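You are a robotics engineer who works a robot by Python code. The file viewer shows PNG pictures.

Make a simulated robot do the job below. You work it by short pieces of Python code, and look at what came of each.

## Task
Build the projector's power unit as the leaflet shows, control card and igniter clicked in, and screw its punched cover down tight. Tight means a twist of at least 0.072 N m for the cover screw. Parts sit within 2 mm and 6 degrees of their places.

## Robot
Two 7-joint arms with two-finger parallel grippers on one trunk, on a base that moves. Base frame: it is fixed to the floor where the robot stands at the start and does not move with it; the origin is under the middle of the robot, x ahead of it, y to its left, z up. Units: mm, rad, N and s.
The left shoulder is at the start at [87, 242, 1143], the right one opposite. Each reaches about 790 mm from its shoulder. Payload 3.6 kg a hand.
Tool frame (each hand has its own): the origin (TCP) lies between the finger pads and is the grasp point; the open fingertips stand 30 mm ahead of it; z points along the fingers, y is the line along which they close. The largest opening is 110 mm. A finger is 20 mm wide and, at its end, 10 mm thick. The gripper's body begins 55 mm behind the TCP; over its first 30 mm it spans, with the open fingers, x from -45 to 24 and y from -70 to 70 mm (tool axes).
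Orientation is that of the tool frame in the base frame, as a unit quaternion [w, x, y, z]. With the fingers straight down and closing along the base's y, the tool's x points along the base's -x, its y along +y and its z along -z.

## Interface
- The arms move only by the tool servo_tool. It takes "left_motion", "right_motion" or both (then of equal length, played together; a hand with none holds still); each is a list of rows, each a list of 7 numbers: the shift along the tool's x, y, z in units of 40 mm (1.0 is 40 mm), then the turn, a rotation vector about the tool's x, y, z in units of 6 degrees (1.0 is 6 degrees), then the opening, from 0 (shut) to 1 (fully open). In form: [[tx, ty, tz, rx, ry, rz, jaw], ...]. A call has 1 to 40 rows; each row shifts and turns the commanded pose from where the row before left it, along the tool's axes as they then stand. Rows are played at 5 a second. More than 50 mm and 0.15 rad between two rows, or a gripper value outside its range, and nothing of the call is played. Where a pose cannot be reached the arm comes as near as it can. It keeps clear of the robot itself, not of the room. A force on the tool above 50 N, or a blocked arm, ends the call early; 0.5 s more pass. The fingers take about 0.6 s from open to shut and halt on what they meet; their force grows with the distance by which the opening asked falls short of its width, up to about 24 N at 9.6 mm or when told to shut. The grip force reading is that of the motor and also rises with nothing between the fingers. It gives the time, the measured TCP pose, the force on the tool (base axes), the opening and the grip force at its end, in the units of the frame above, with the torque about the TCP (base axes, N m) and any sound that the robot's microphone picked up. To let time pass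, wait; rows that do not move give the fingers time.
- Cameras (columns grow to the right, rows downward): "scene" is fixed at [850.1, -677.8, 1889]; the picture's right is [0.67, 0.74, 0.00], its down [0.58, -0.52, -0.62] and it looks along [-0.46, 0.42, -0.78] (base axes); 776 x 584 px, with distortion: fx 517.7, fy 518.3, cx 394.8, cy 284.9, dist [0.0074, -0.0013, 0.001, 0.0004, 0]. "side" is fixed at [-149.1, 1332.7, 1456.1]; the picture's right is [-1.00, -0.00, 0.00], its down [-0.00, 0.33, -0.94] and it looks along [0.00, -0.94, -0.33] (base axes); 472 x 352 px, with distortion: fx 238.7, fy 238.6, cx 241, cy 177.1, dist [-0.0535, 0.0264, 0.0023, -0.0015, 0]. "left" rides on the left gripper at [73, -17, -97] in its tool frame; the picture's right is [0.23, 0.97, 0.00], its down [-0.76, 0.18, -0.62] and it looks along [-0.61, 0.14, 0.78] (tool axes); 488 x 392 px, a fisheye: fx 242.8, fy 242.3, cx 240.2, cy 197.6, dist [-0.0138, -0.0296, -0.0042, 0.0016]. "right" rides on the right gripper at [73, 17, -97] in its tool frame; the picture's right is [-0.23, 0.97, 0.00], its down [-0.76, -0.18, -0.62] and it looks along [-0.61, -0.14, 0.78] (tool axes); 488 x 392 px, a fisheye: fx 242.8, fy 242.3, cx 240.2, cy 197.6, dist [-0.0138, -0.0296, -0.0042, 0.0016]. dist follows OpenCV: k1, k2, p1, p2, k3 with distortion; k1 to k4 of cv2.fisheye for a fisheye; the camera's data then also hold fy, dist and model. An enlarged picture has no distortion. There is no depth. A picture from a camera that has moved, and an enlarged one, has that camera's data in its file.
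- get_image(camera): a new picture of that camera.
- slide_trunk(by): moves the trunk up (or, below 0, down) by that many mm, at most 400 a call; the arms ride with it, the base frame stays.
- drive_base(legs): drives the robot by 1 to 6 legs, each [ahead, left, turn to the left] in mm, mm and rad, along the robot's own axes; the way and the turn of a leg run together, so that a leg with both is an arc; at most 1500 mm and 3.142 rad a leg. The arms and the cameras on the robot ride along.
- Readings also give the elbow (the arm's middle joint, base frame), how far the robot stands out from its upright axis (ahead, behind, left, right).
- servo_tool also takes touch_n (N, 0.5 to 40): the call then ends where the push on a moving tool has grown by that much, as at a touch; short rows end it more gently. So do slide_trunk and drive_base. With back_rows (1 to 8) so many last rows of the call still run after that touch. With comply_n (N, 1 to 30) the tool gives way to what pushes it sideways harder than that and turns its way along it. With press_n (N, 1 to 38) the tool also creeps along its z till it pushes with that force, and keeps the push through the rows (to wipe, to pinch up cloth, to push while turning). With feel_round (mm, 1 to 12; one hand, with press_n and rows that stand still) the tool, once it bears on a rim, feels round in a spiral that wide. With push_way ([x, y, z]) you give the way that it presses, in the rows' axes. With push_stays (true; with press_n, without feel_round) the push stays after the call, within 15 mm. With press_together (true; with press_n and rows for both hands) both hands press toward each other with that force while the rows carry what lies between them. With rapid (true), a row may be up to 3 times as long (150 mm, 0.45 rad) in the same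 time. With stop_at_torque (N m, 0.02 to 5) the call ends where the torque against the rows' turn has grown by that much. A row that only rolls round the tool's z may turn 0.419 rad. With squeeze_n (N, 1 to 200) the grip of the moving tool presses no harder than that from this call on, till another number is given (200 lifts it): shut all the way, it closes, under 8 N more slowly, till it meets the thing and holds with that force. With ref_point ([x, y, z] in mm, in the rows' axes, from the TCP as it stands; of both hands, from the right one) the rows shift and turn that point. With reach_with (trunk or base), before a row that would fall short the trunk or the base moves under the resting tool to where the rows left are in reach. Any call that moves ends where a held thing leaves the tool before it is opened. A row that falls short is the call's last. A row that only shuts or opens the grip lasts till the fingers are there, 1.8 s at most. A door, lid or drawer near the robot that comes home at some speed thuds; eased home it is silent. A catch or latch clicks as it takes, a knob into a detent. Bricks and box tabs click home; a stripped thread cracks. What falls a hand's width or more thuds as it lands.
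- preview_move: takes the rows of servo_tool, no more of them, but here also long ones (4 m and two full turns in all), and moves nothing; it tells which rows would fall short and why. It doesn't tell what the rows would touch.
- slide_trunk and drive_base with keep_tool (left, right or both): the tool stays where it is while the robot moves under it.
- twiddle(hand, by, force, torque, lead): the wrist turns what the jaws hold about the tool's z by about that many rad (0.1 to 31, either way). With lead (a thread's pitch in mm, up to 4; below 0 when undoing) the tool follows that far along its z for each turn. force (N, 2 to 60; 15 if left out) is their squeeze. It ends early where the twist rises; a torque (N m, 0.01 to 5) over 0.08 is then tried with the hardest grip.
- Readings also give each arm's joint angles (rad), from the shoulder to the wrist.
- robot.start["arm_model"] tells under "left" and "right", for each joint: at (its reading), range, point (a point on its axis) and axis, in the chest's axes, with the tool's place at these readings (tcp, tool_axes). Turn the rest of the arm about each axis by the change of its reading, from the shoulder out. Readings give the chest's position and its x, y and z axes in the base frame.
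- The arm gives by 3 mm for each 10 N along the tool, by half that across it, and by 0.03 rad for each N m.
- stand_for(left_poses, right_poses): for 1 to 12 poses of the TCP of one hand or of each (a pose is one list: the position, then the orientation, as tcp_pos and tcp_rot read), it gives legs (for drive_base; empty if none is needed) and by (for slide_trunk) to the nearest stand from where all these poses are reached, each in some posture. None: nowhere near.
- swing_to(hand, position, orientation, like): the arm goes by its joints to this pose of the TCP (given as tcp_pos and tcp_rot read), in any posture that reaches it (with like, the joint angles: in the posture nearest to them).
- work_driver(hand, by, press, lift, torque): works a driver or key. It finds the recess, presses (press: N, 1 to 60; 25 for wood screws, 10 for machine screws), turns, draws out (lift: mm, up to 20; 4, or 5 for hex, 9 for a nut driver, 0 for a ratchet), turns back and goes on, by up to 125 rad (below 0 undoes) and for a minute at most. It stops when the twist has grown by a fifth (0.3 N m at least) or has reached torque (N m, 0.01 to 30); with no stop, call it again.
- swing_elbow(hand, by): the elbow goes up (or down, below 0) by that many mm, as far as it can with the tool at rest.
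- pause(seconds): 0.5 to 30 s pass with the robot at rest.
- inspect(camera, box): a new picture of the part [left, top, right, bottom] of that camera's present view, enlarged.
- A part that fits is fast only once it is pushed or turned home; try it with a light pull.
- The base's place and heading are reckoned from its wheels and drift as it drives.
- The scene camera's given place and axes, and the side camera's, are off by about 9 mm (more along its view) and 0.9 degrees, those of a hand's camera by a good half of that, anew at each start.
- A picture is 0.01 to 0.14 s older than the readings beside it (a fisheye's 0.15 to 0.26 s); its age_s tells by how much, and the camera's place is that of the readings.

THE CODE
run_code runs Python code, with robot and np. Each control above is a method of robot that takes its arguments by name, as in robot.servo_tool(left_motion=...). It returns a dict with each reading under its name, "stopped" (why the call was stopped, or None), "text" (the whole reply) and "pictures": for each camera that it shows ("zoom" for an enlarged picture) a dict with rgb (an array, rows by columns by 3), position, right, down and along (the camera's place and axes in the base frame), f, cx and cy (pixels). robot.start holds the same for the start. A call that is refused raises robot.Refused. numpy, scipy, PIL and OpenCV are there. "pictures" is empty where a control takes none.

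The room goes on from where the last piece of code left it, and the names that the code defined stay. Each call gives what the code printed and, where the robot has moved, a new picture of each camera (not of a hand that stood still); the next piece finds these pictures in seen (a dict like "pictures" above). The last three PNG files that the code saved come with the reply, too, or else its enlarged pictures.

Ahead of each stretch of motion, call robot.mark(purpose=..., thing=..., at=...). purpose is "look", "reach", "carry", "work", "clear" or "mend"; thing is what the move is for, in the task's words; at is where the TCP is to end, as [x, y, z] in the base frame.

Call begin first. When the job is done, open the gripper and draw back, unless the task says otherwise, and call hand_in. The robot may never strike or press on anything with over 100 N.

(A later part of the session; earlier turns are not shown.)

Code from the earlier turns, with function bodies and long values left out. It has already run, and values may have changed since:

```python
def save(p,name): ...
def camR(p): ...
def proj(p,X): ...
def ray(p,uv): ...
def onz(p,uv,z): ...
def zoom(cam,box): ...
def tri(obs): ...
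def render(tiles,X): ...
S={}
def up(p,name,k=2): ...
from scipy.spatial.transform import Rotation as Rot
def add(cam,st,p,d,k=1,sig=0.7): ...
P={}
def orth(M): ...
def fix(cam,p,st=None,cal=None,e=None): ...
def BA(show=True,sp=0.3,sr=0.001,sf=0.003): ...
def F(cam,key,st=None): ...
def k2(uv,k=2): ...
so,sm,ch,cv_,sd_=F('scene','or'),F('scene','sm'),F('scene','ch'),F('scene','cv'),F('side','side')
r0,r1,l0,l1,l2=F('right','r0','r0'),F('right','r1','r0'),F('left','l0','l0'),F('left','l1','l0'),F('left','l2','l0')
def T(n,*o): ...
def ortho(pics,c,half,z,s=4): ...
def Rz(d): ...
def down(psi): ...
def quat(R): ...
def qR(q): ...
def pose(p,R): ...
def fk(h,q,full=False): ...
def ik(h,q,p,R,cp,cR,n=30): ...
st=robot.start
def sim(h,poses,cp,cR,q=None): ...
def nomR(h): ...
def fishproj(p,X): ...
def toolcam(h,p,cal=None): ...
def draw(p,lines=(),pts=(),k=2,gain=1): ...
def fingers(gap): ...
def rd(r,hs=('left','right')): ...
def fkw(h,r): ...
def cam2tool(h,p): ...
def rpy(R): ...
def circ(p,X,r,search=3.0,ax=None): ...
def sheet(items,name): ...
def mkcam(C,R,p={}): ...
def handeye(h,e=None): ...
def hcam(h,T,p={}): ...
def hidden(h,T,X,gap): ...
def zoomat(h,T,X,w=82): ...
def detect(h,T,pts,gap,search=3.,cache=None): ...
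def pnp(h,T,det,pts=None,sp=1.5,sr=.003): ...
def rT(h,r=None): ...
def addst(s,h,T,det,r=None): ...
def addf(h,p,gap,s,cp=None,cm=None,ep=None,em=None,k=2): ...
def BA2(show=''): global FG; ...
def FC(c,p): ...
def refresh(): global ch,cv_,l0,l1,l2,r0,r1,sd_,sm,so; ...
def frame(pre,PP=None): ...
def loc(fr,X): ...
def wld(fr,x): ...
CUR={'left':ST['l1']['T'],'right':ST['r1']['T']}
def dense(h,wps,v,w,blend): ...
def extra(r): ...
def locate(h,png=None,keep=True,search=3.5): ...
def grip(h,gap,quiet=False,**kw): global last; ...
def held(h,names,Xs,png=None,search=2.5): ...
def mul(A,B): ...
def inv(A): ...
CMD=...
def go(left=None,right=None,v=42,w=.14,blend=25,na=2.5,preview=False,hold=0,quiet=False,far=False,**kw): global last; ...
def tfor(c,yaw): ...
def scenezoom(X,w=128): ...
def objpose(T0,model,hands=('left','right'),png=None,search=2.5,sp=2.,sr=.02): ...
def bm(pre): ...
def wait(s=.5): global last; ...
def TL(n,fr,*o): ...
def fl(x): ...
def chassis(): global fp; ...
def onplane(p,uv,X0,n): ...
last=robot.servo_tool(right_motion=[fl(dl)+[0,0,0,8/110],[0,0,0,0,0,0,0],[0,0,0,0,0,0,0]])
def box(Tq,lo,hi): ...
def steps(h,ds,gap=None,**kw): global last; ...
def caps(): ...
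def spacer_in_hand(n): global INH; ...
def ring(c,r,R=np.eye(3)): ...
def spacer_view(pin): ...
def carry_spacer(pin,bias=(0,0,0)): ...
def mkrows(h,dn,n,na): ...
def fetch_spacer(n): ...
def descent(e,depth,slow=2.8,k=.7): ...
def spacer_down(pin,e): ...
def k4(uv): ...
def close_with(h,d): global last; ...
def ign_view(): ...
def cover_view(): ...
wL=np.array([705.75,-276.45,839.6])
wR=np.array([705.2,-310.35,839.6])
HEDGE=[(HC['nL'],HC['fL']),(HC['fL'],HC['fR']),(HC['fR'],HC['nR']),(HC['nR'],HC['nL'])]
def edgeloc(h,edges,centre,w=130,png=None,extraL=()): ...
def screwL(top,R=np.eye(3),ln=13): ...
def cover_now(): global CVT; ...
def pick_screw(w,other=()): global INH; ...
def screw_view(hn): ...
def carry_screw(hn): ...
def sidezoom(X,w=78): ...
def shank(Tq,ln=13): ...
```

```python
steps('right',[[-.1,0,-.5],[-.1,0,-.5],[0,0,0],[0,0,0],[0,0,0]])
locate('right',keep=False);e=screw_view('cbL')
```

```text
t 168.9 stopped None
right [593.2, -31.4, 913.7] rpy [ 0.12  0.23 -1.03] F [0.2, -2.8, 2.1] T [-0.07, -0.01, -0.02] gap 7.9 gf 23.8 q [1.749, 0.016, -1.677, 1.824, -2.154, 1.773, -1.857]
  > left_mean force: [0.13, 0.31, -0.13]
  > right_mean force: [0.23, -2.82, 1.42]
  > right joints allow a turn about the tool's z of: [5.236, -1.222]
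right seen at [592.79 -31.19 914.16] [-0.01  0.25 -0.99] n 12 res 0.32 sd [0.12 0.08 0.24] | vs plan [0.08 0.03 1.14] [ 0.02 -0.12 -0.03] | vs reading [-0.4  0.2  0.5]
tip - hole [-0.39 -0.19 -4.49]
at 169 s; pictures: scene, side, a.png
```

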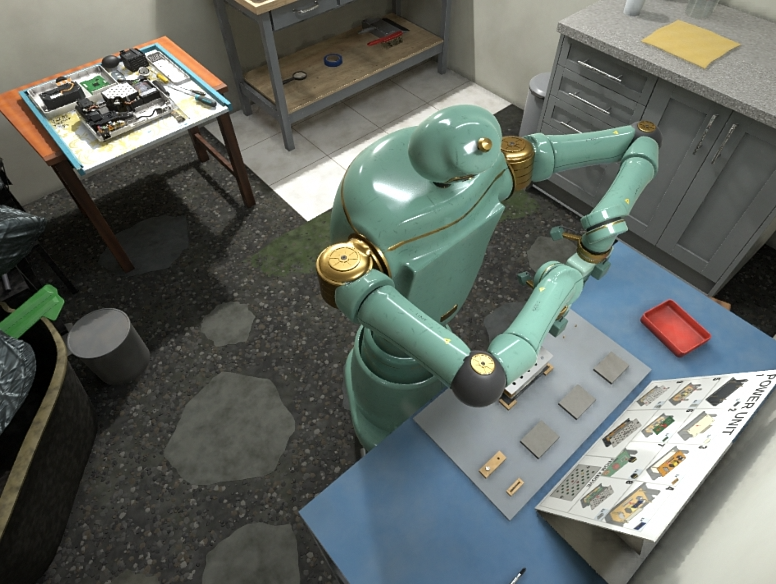

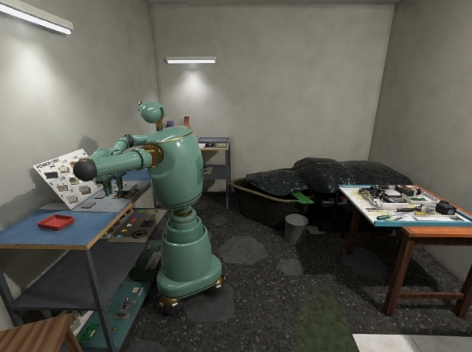

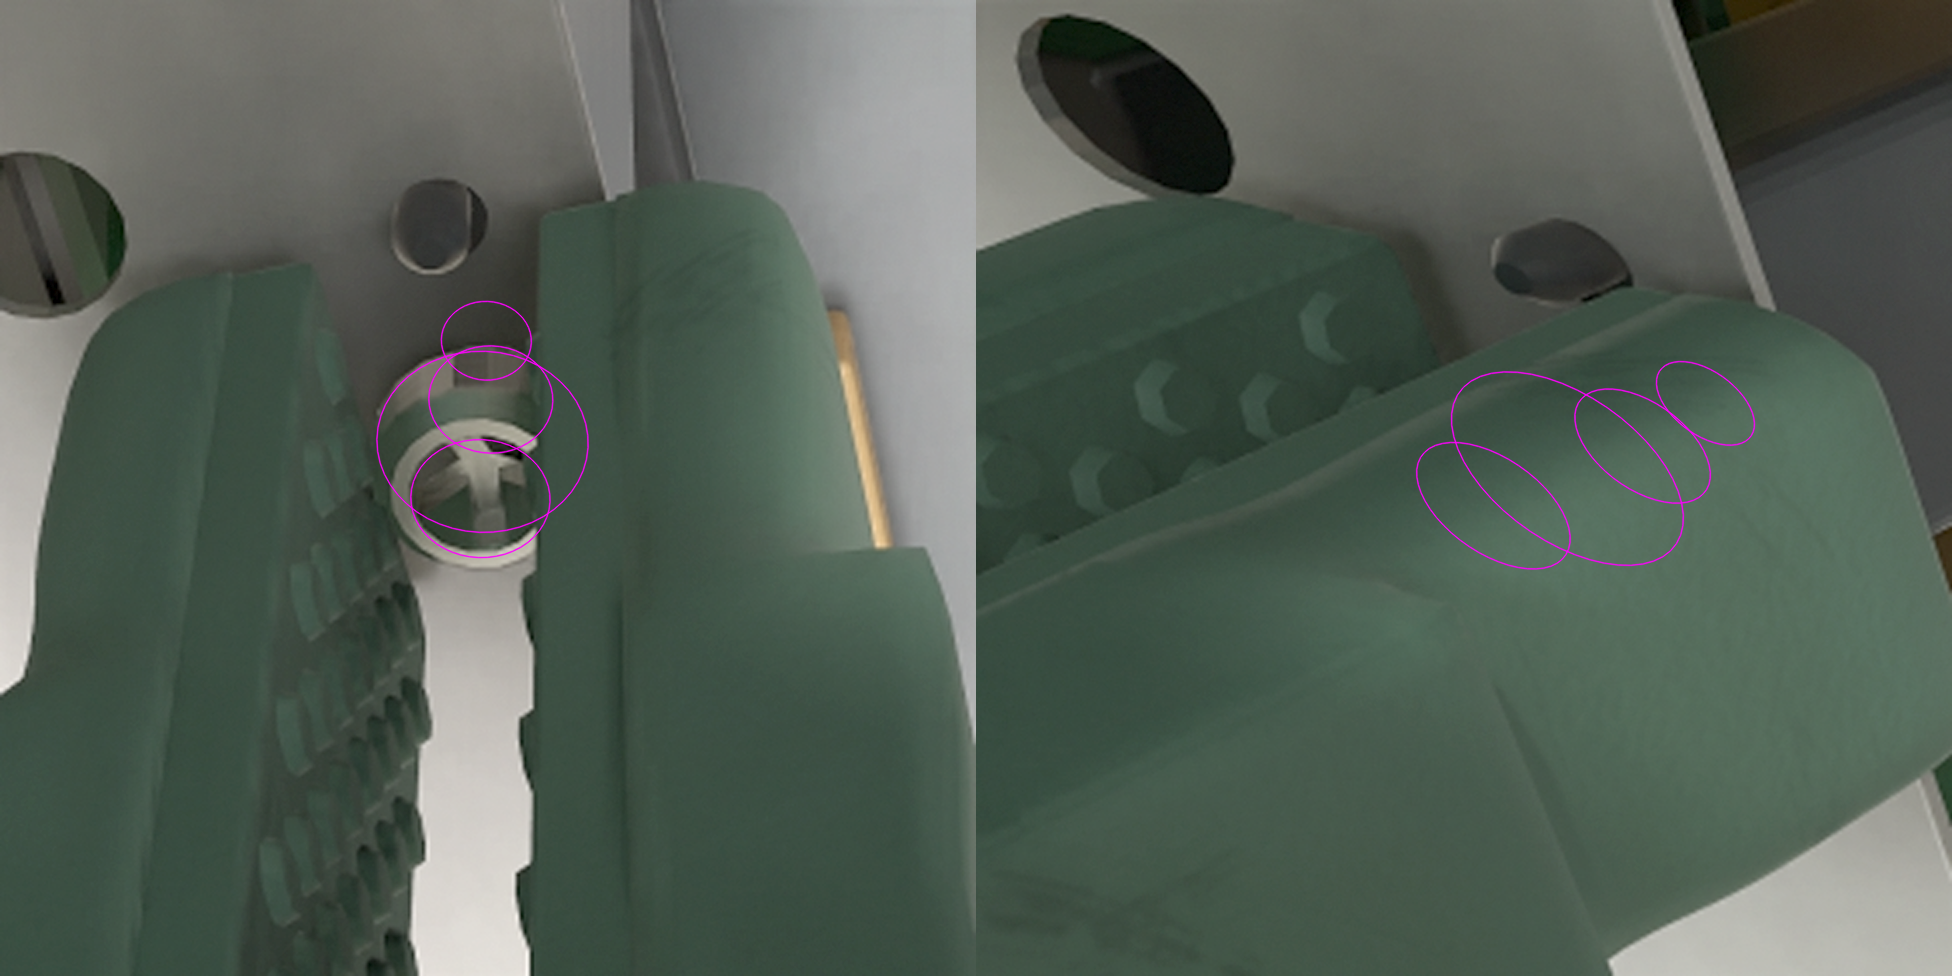

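```python
c,R=CMD['right']=(CUR['right'][0]+[0,.2,-.6],Rot.from_rotvec([0,-.002,0]).as_matrix()@CUR['right'][1])
robot.mark(purpose='clear',thing='cover screw',at=fl(c+[0,0,35]))
grip('right',18,quiet=True)
g=wR+[0,0,25.1];Rg=down(-1)
robot.mark(purpose='reach',thing='cover screw',at=fl(g))
go(right=[([c[0],c[1],952],R,18),(g+[0,0,65],Rg,20),(g+[0,0,5],Rg,20)],far=True,v=36,blend=20,hold=2,na=3)
cover_now();up(scenezoom(P['cbL'],40),'b.png',1.5);S['d2']=zoomat('right',CUR['right'],np.array([874,-500,835.]),60)
edgeloc('right',HEDGE,(wL+wR)/2)
pick_screw(wR)
tg=tfor(P['cbR']+[0,0,13+3.5],-1)
robot.mark(purpose='carry',thing='cover screw',at=fl(tg[0]-[0,0,8]))
c=CMD['right'][0];print(c-CUR['right'][0])
go(right=[([c[0],c[1],940],None),([tg[0][0],tg[0][1],955],tg[1]),(tg[0],tg[1])],far=True,v=30,blend=20,na=3.5,hold=3)
locate('right',keep=False);e=screw_view('cbR')
```

```text
t 173.6 stopped None
right [703.8, -308.9, 867.7] rpy [-0.11  0.   -1.03] F [-0.5, 0.7, 0.1] T [0.03, 0.0, 0.01] gap 20.9 gf 0.0 q [1.763, 0.817, -1.84, 1.927, -2.131, 1.576, -2.461]
  > left_mean force: [0.22, -0.24, -0.53]
  > right_mean force: [0.16, 0.07, 0.52]
  > right joints allow a turn about the tool's z of: [5.934, -0.524]
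cover 16 [ 0.74  0.31 18.3 ] 0.0 res 0.06
right edges: [ 704.61 -309.51  868.78] [-0.13  0.   -0.73] inl 75 / 76 sd [0.25 0.14 0.46] vs plan [-0.59  0.84 -0.92] vs reading [ 0.8 -0.6  1.1]
t 174.5 stopped None
right [704.9, -311.0, 865.2] rpy [-0.11  0.12 -1.03] F [0.8, 0.3, 0.7] T [0.0, 0.04, 0.0] gap 14.1 gf 0.1 q [1.756, 0.817, -1.841, 1.922, -2.135, 1.567, -2.463]
  > right joints allow a turn about the tool's z of: [5.934, -0.524]
t 175.6 stopped None
right [705.3, -311.2, 865.0] rpy [-0.11  0.12 -1.03] F [0.1, -0.6, 1.3] T [-0.02, 0.02, 0.01] gap 7.9 gf 23.9 q [1.756, 0.815, -1.843, 1.92, -2.135, 1.569, -2.464]
  > left_mean force: [0.16, -0.23, 0.02]
  > right_mean force: [-0.25, -1.34, 1.11]
right edges: [ 705.24 -310.78  864.67] [-0.13  0.12 -0.99] inl 56 / 57 sd [0.29 0.14 0.51] vs plan [ 0.04 -0.43 -0.03] vs reading [-0.1  0.4 -0.3]
[-0.006  0.493 25.065]
[ 0.554 -0.402  0.953]
t 179.3 stopped None
right [592.1, -160.8, 922.1] rpy [-0.11  0.12 -1.03] F [0.2, 0.8, -0.7] T [-0.01, -0.03, -0.02] gap 8.1 gf 23.6 q [1.794, 0.442, -1.702, 2.203, -2.157, 1.758, -1.901]
  > left_mean force: [0.03, -0.03, -0.18]
  > right_mean force: [-0.05, 0.09, 0.03]
  > right joints allow a turn about the tool's z of: [5.411, -1.222]
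right seen at [ 591.08 -161.54  922.76] [-0.04  0.09 -0.92] n 14 res 0.20 sd [0.11 0.08 0.19] | vs plan [-0.11 -0.52  0.64] [ 0.1  -0.03  0.08] | vs reading [-1.  -0.7  0.7]
tip - hole [-0.09 -0.46  4.14]
at 179 s; pictures: scene, right, side, b.png, c.png, a.png
```

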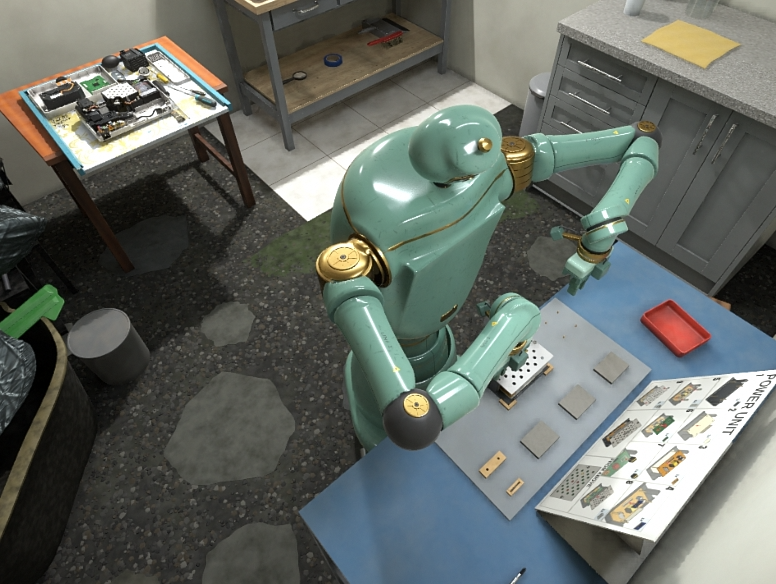

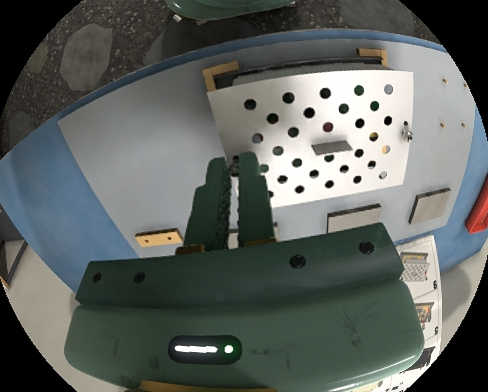

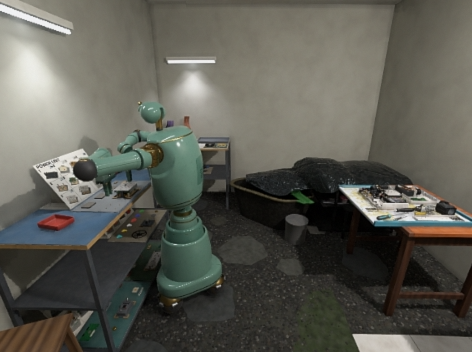

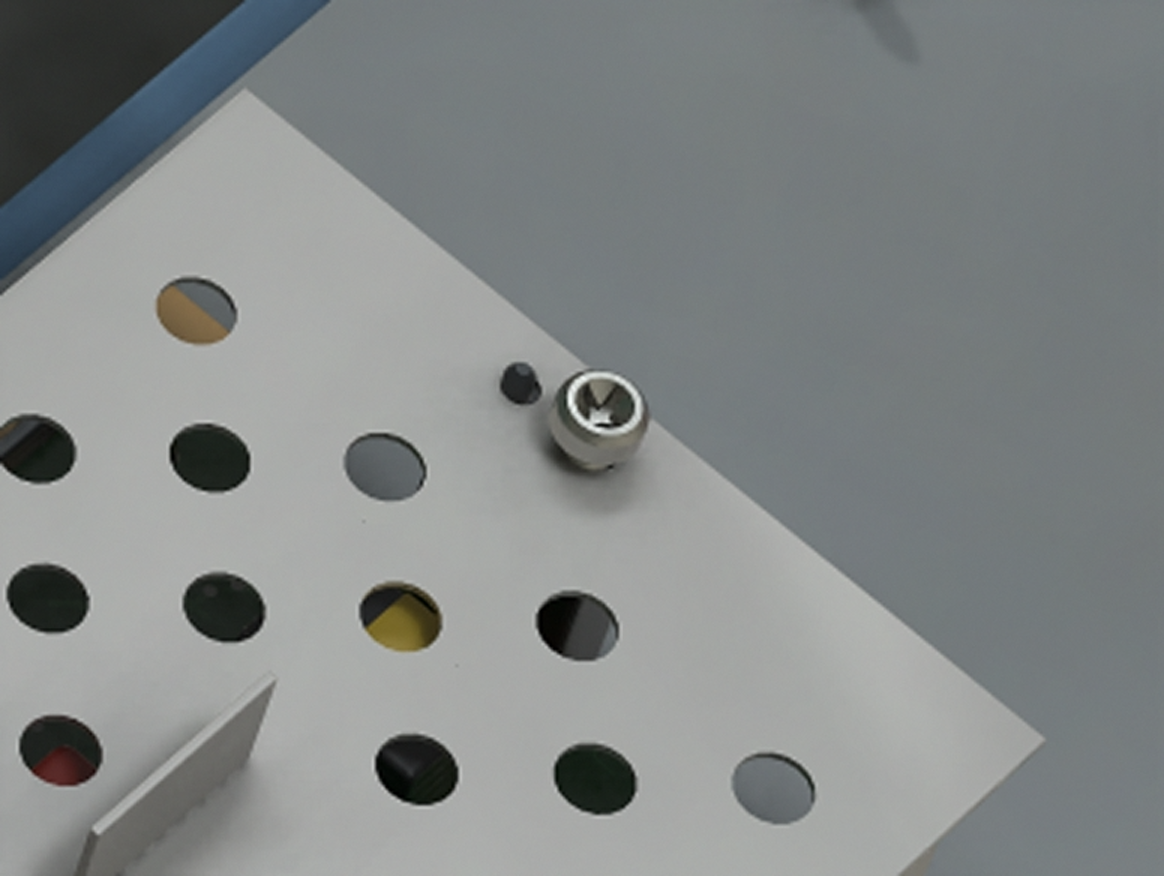

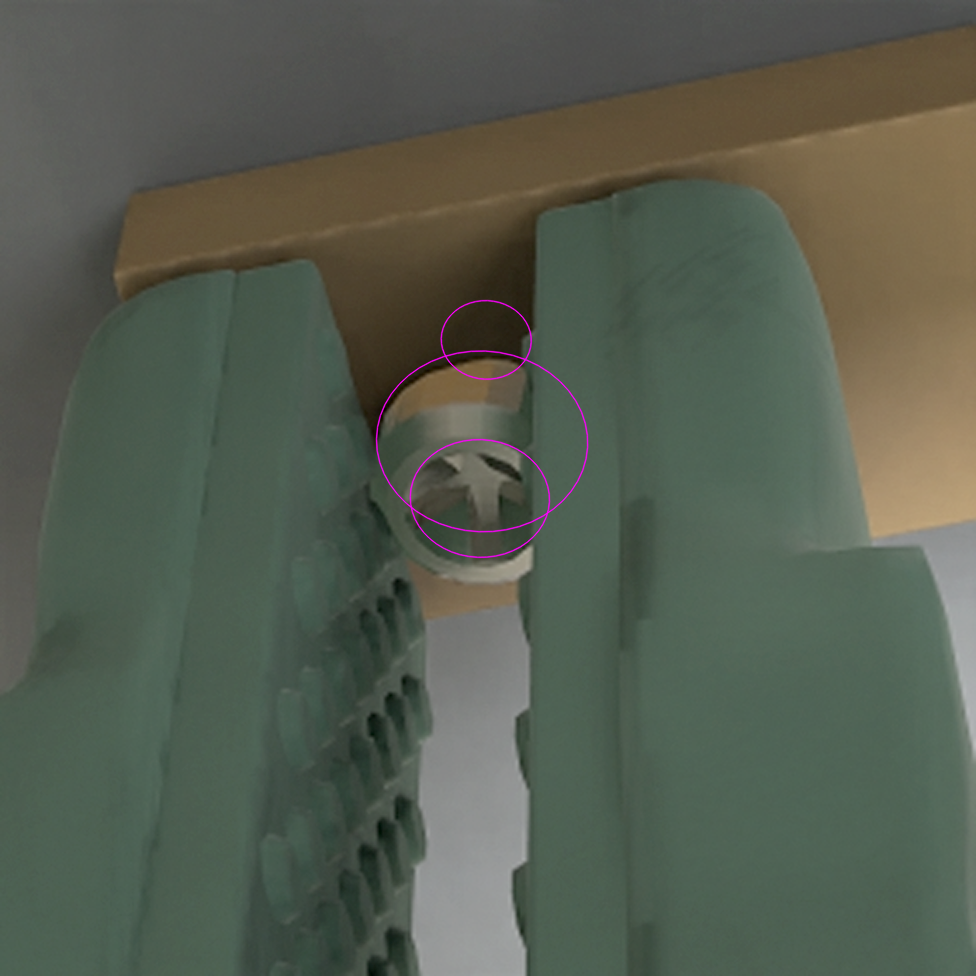

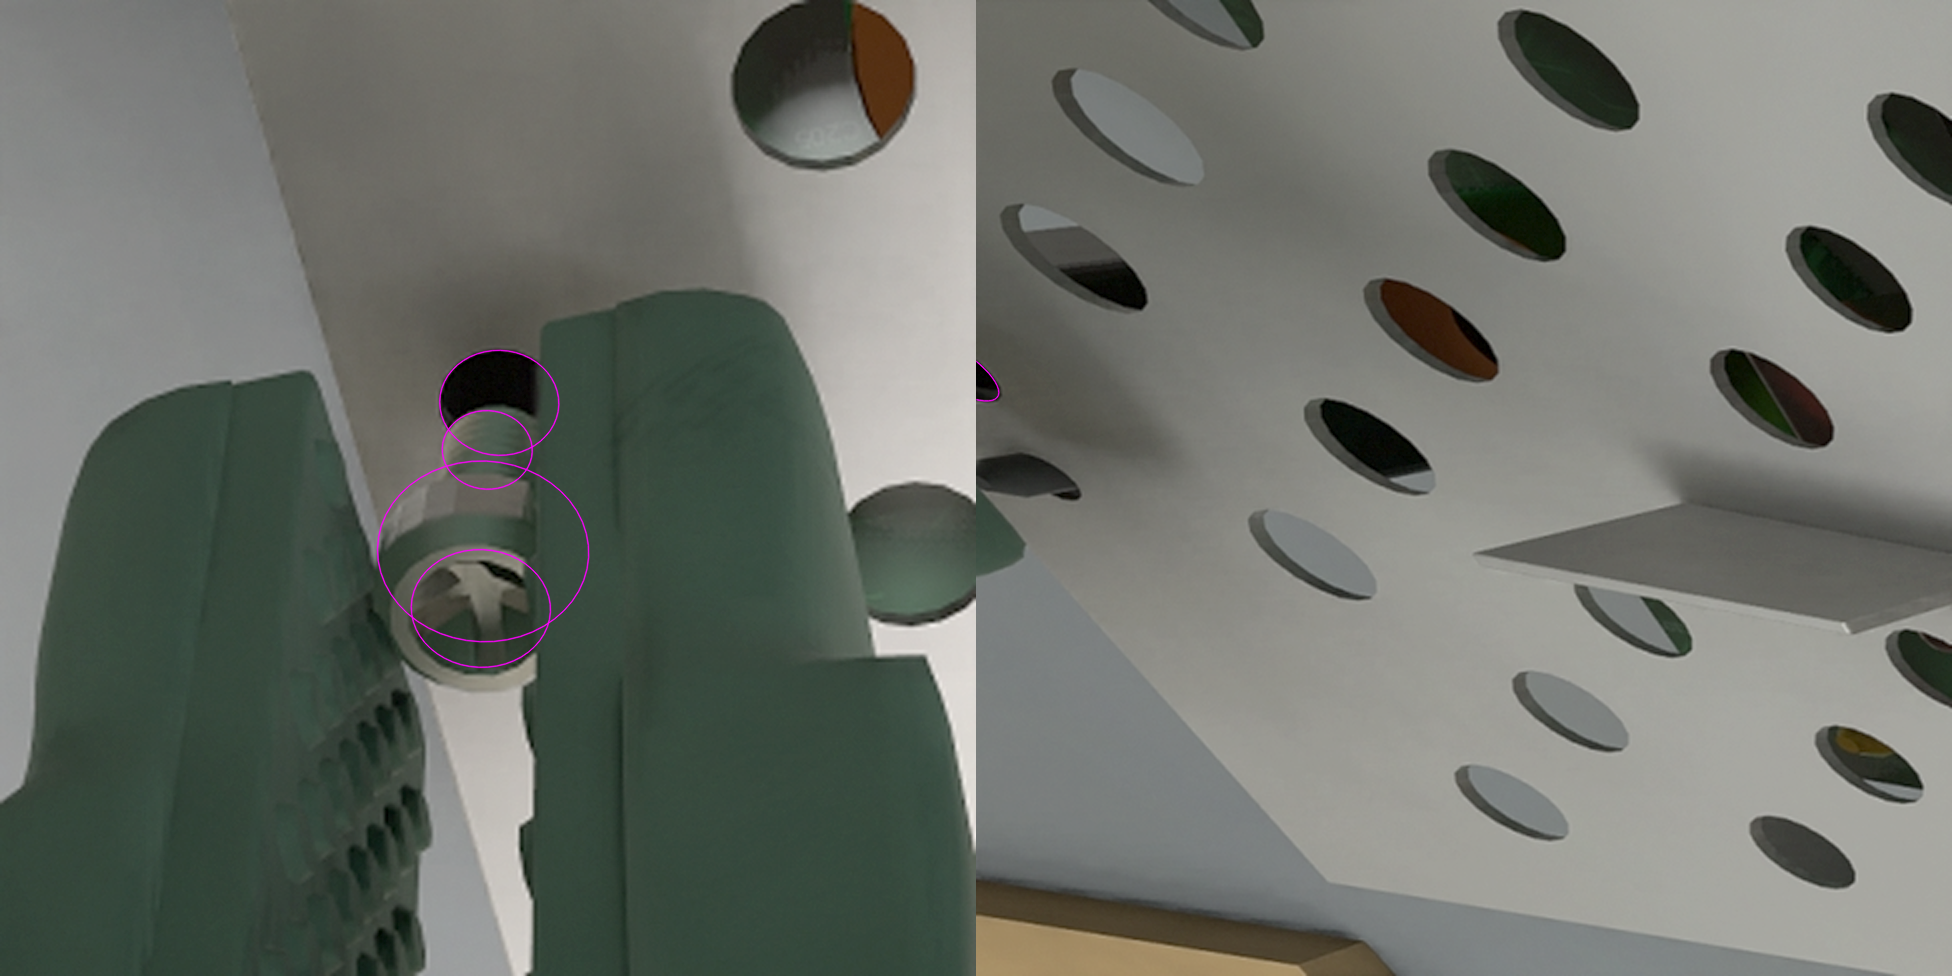

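```python
steps('right',[[0,-.15,-.5],[0,-.15,-.9],[0,0,-.9],[0,0,-.7],[0,0,0],[0,0,0],[0,0,0]])
locate('right',keep=False);e=screw_view('cbR');tip=e+[.1,.6,0];print(tip)
if np.linalg.norm(tip[:2]-[-.1,-.15])<.45:
    n=int(np.ceil((e[2]+5.0)/.7));steps('right',[[0,0,-(e[2]+5.0)/n]]*n+[[0,0,0]]*3);locate('right',keep=False);e=screw_view('cbR')
```

```text
t 180.8 stopped None
right [591.2, -160.7, 917.4] rpy [-0.11  0.12 -1.03] F [0.4, 0.2, 0.7] T [-0.01, -0.01, 0.0] gap 8.1 gf 24.3 q [1.787, 0.438, -1.709, 2.199, -2.164, 1.752, -1.897]
  > left_mean force: [0.15, -0.05, 0.01]
  > right_mean force: [0.07, -0.23, 0.02]
  > right joints allow a turn about the tool's z of: [5.411, -1.222]
right seen at [ 590.96 -160.61  919.07] [-0.1   0.13 -0.91] n 14 res 0.21 sd [0.1  0.08 0.18] | vs plan [-0.12  1.23 -0.69] [-0.07  0.03  0.02] | vs reading [-0.2  0.1  1.7]
tip - hole [-0.24  0.42  0.45]
[-0.139  1.024  0.448]
at 181 s; pictures: scene, right, side, a.png
```

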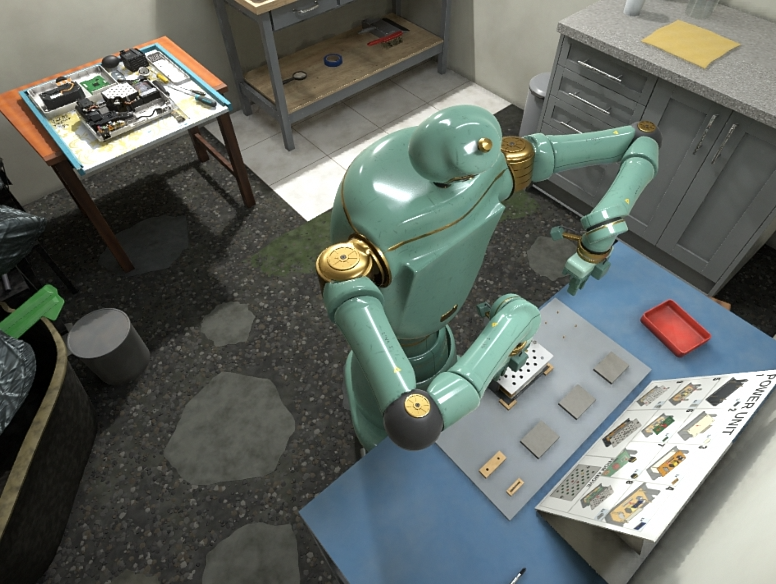

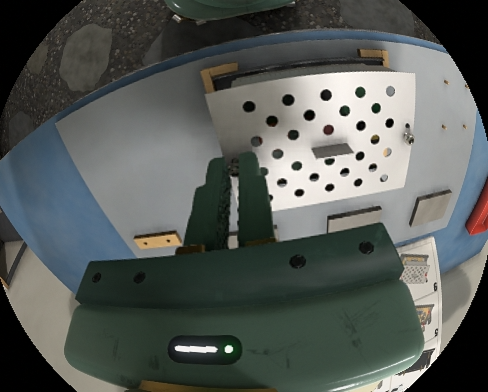

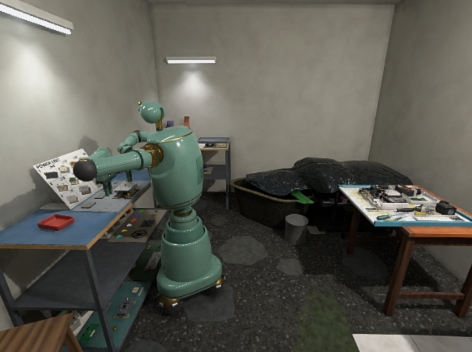

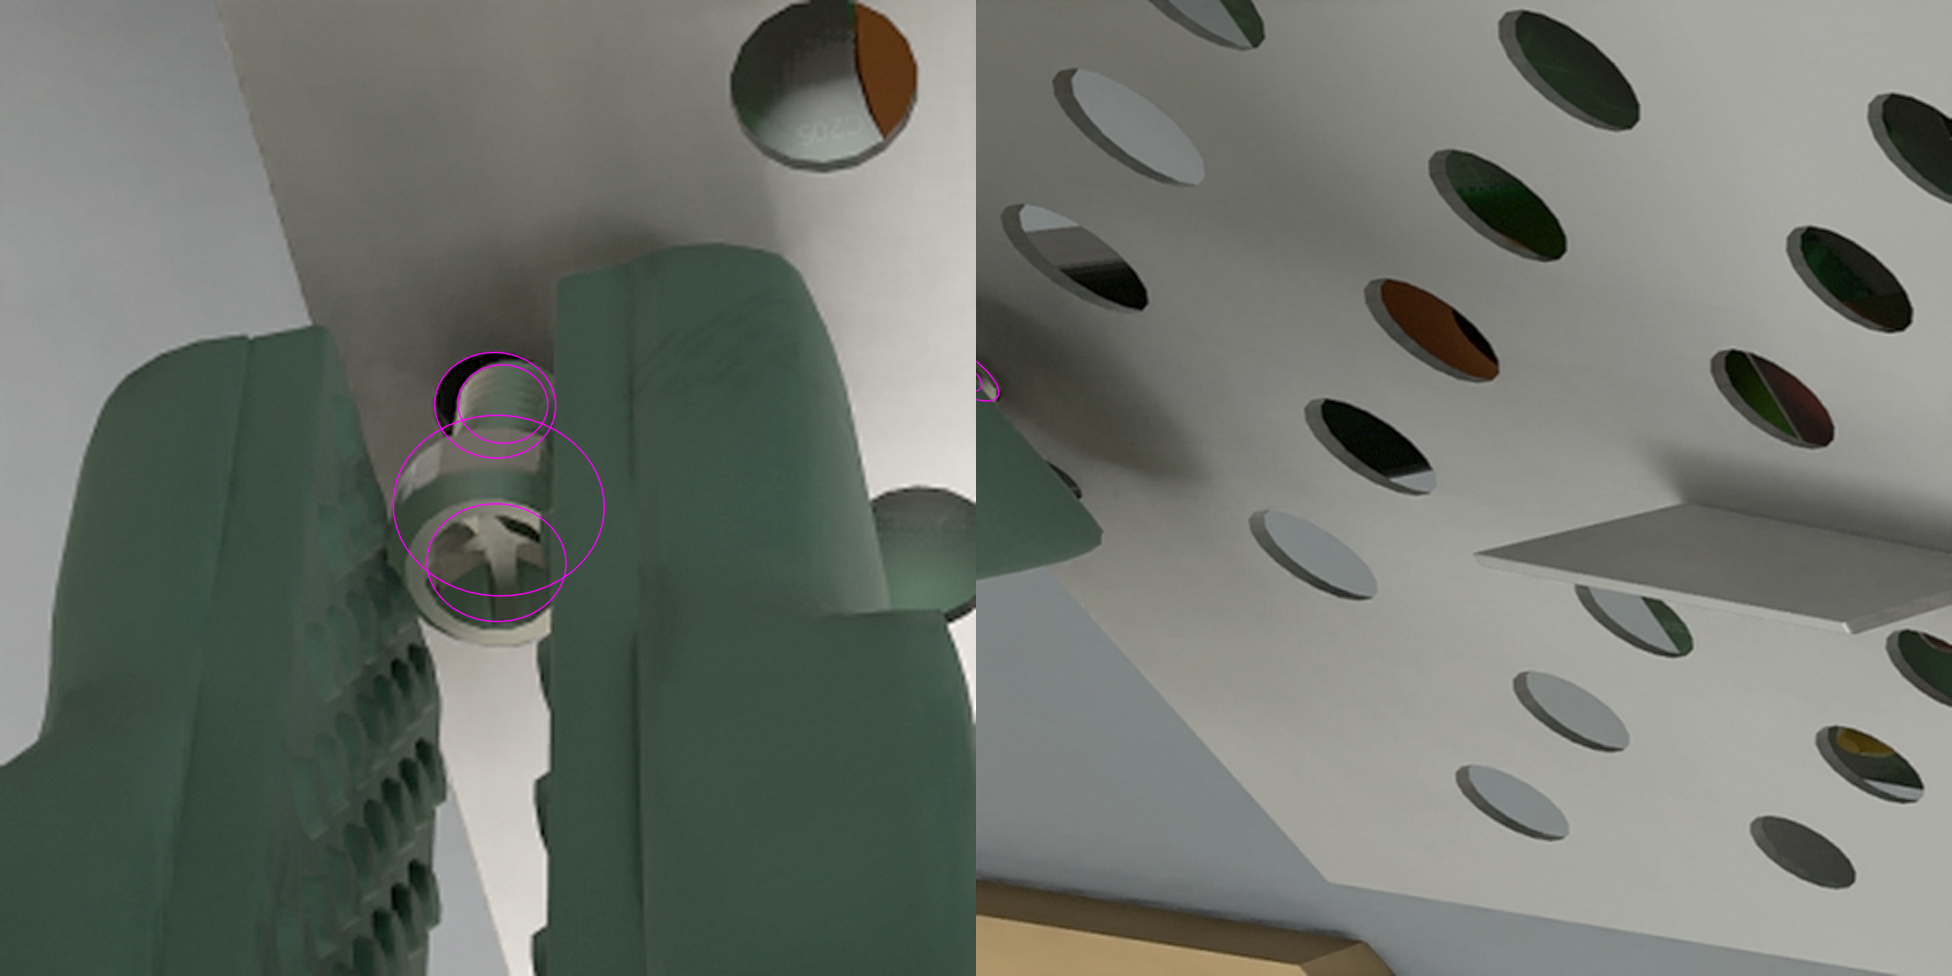

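```python
steps('right',[[0,-.35,0],[0,-.35,0],[0,0,0],[0,0,0],[0,0,0]])
locate('right',keep=False);e=screw_view('cbR');tip=e+[.1,.6,0];print(tip)
if np.linalg.norm(tip[:2]-[-.1,-.1])<.45:
    n=int(np.ceil((e[2]+5.0)/.7));steps('right',[[0,0,-(e[2]+5.0)/n]]*n+[[0,0,0]]*3);locate('right',keep=False);e=screw_view('cbR')
```

```text
t 181.9 stopped None
right [590.2, -161.5, 917.8] rpy [-0.11  0.12 -1.03] F [0.2, 0.5, -0.1] T [0.0, 0.0, 0.03] gap 8.1 gf 24.0 q [1.785, 0.442, -1.71, 2.203, -2.166, 1.751, -1.897]
  > left_mean force: [0.43, 0.33, 0.17]
  > right_mean force: [0.02, -0.18, -0.43]
  > right joints allow a turn about the tool's z of: [5.411, -1.222]
right seen at [ 590.75 -161.7   918.43] [-0.12  0.09 -0.93] n 14 res 0.23 sd [0.1  0.08 0.18] | vs plan [-0.21 -0.38 -0.63] [-0.01 -0.04 -0.02] | vs reading [ 0.6 -0.2  0.6]
tip - hole [-0.42 -0.67 -0.18]
[-0.32  -0.071 -0.185]
t 184.0 stopped None
right [591.5, -161.0, 912.0] rpy [-0.23  0.23 -0.92] F [-0.3, 0.2, 1.7] T [-0.07, 0.01, -0.03] gap 8.1 gf 24.2 q [1.778, 0.438, -1.719, 2.197, -2.175, 1.744, -1.894]
  > left_mean force: [-0.43, 0.52, 0.12]
  > right_mean force: [-0.76, -0.4, 2.07]
  > right joints allow a turn about the tool's z of: [5.411, -1.222]
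right seen at [ 590.63 -161.21  913.6 ] [-0.12  0.23 -0.97] n 14 res 0.21 sd [0.1  0.07 0.18] | vs plan [-0.13  0.49 -0.02] [-0.01  0.14 -0.04] | vs reading [-0.9 -0.2  1.6]
tip - hole [-0.64 -0.19 -5.02]
at 184 s; pictures: scene, right, side, a.png
```

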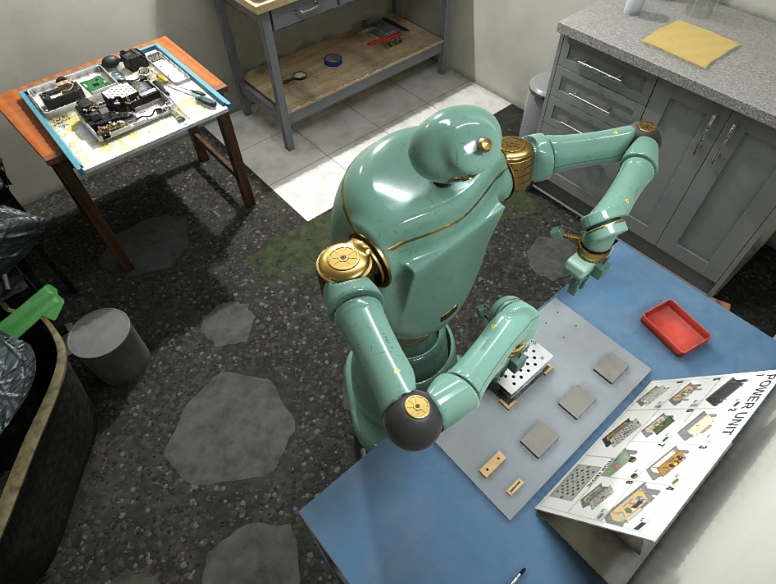

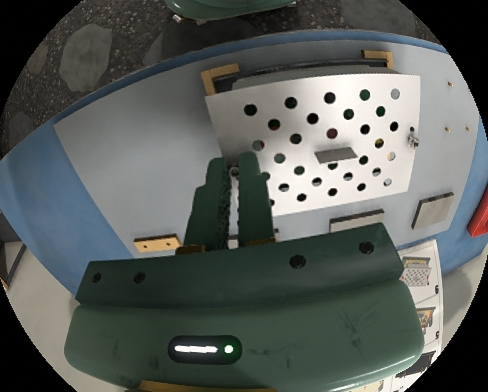

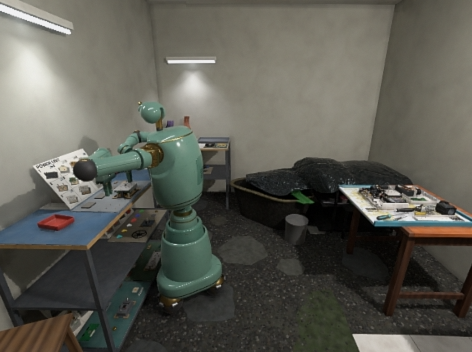

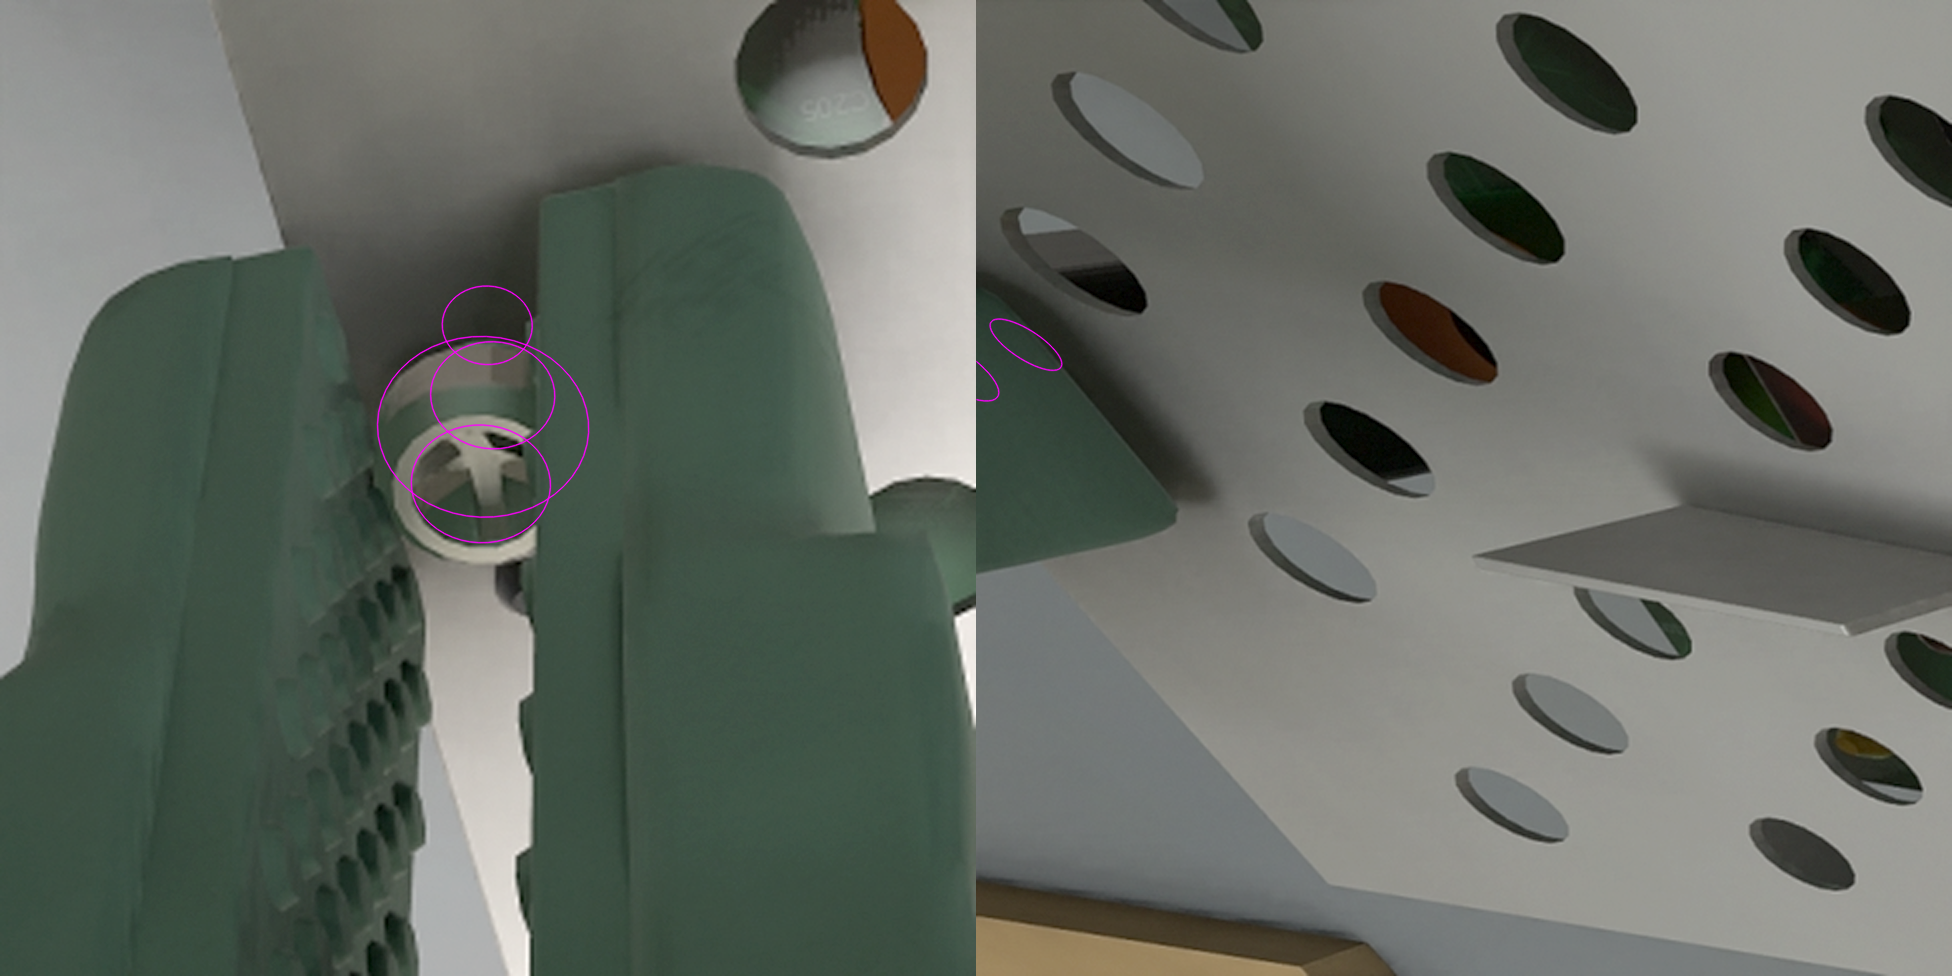

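```python
import os;print(sorted(f for f in os.listdir('.') if 'zoom' not in f)[:200])
up(zoom('side',[110,140,200,215]),'a.png',2.5)
up(st['pictures']['right'],'b.png',2.5)
save(draw(S['d2'],gain=1.3),'c.png')
```

```text
['.link', '.mark', '.new', '.shown', 'a.png', 'b.png', 'c.png', 'now.json', 'pics', 'printed.txt']
at 184 s; pictures: a.png, b.png, c.png
```

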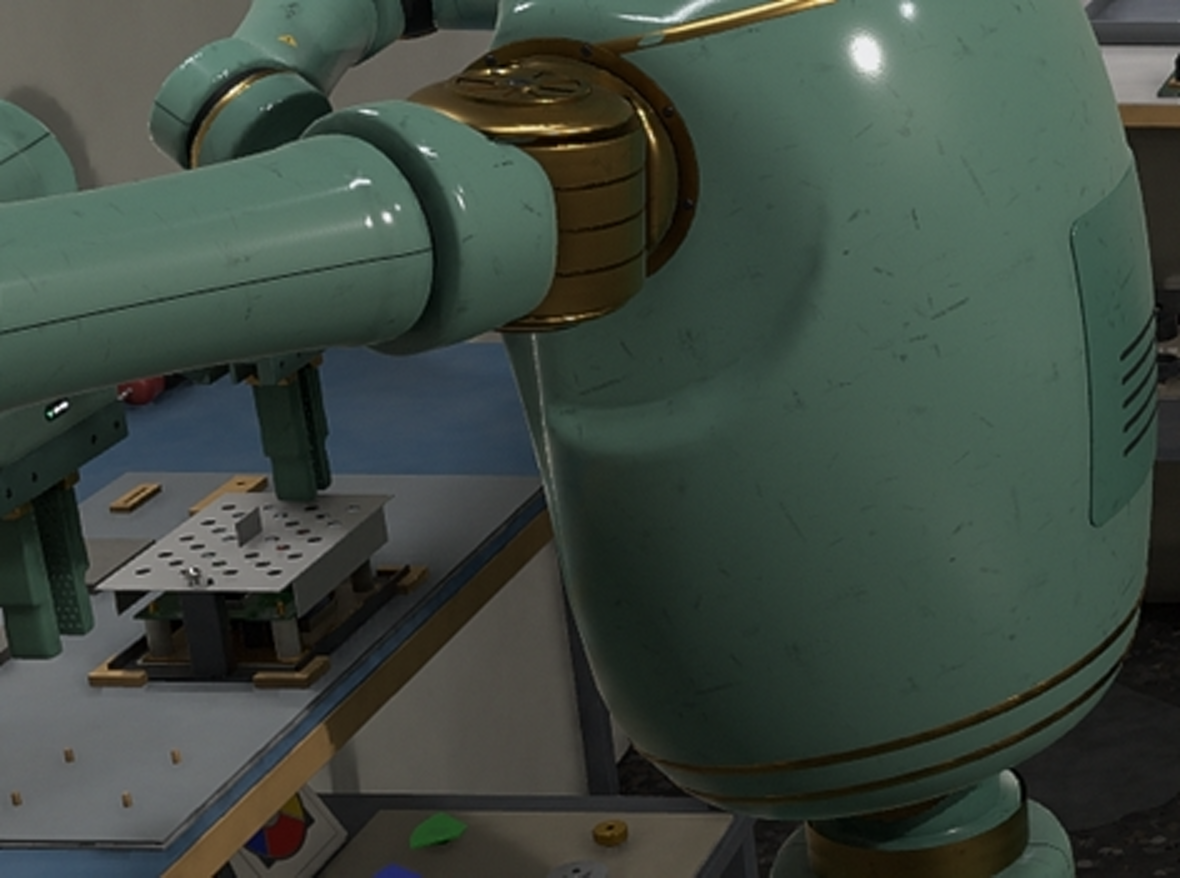

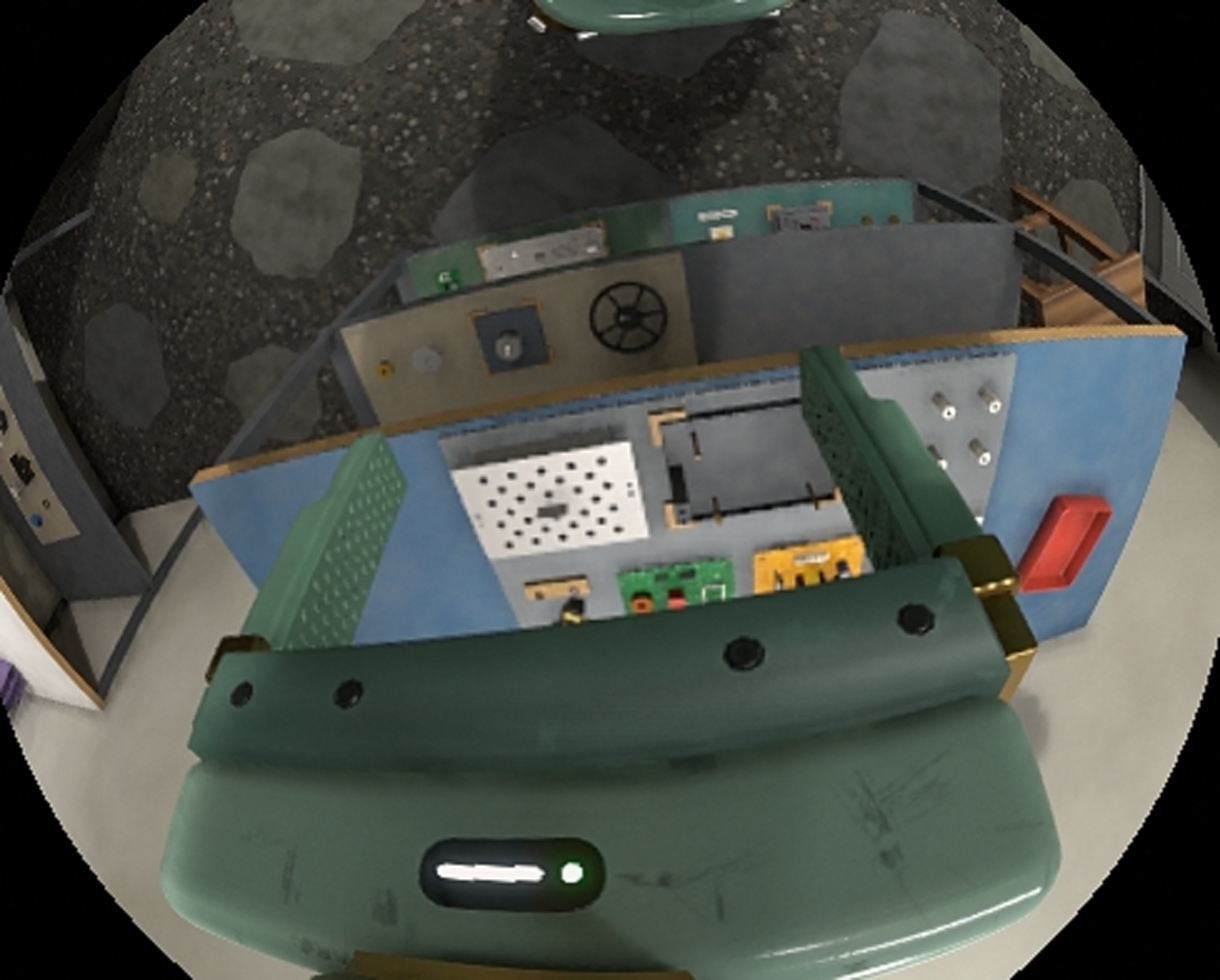

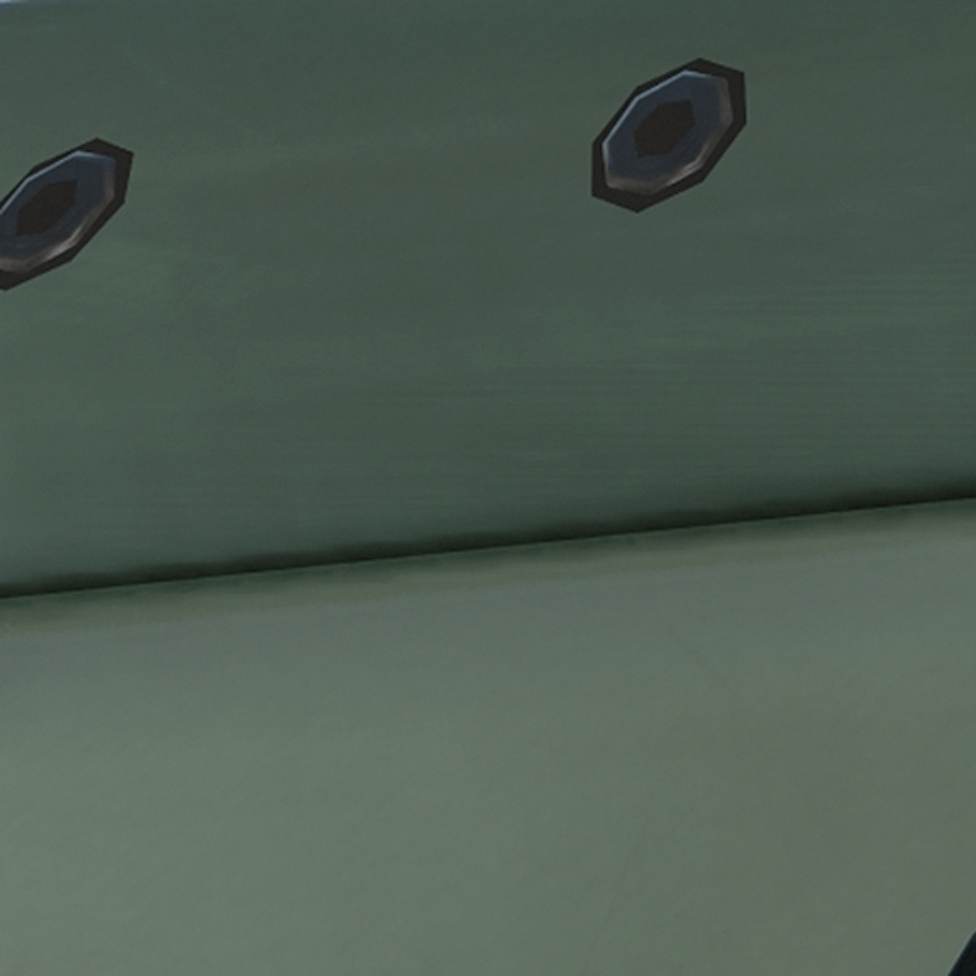

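```python
refresh();d1=S['d1']
S['st']=FC('scene',zoom('scene',[480,536,544,584]));up(S['st'],'a.png',1)
dt=T('drv tip',(l1,k2((565,599))),(sd_,k2((550,197),2.5)),(d1,k2((647,5))))
dn=T('drv neck',(l1,k2((375,581))),(sd_,k2((645,127),2.5)),(d1,k2((545,139))))
de=T('drv end',(l1,k2((148,557))),(sd_,k2((738,59),2.5)))
print(T('table corner',(l1,k2((243,673))),(sd_,k2((558,61),2.5)),(d1,k2((632,221)))),onz(l1,k2([(0,427),(140,568)]),822),onz(d1,k2((430,238)),822))
c,R=CUR['right']
for tgt,RR in (([874,-520,860],down(-90)),([866,-520,860],Rot.from_euler('y',-15,degrees=True).as_matrix()@down(-90))):
    go(right=[([c[0],c[1],950],R,20),(np.array(tgt)+[0,0,50],RR,50),(np.array(tgt),RR,50)],preview=True)
for p in ([592,-31,1090],[591,-161,1090]):
    go(left=[(np.array(p),down(-60),30)],preview=True)
print(last['chest position'],last['robot x, y, heading'],last['stands out'])
```

```text
drv tip [ 868.8 -389.2  826.2] [1.6 1.1 0.7]
drv neck [ 869.6 -491.4  831.5] [0.6 0.2 0.7]
drv end [ 876.3 -615.2  832.9] [0.1 0.1]
table corner [1006.  -652.5  819. ] [1.2 0.4 0.8]
[1005.966 -652.545  819.049] [[ 795.37  -645.838  822.   ]
 [ 901.291 -646.268  822.   ]] [ 865.22 -645.01  822.  ]
16 every row is in reach
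17 every row is in reach
10 every row is in reach
11 left hand would fall short: row 7, 8, 9, 10, 11, 12 (row 7: the arm would meet the other arm; short by 5.0 mm and 0.017 rad; the last pose is in reach with the trunk moved by -100.0 mm; with reach_with the robot looks for a place from which the rows are in reach)
[302.4, -100.5, 1143.9] [231.5, -100.8, 0.007] [448.0, 308.0, 571.0, 408.0]
at 184 s; pictures: scene, side, a.png
```

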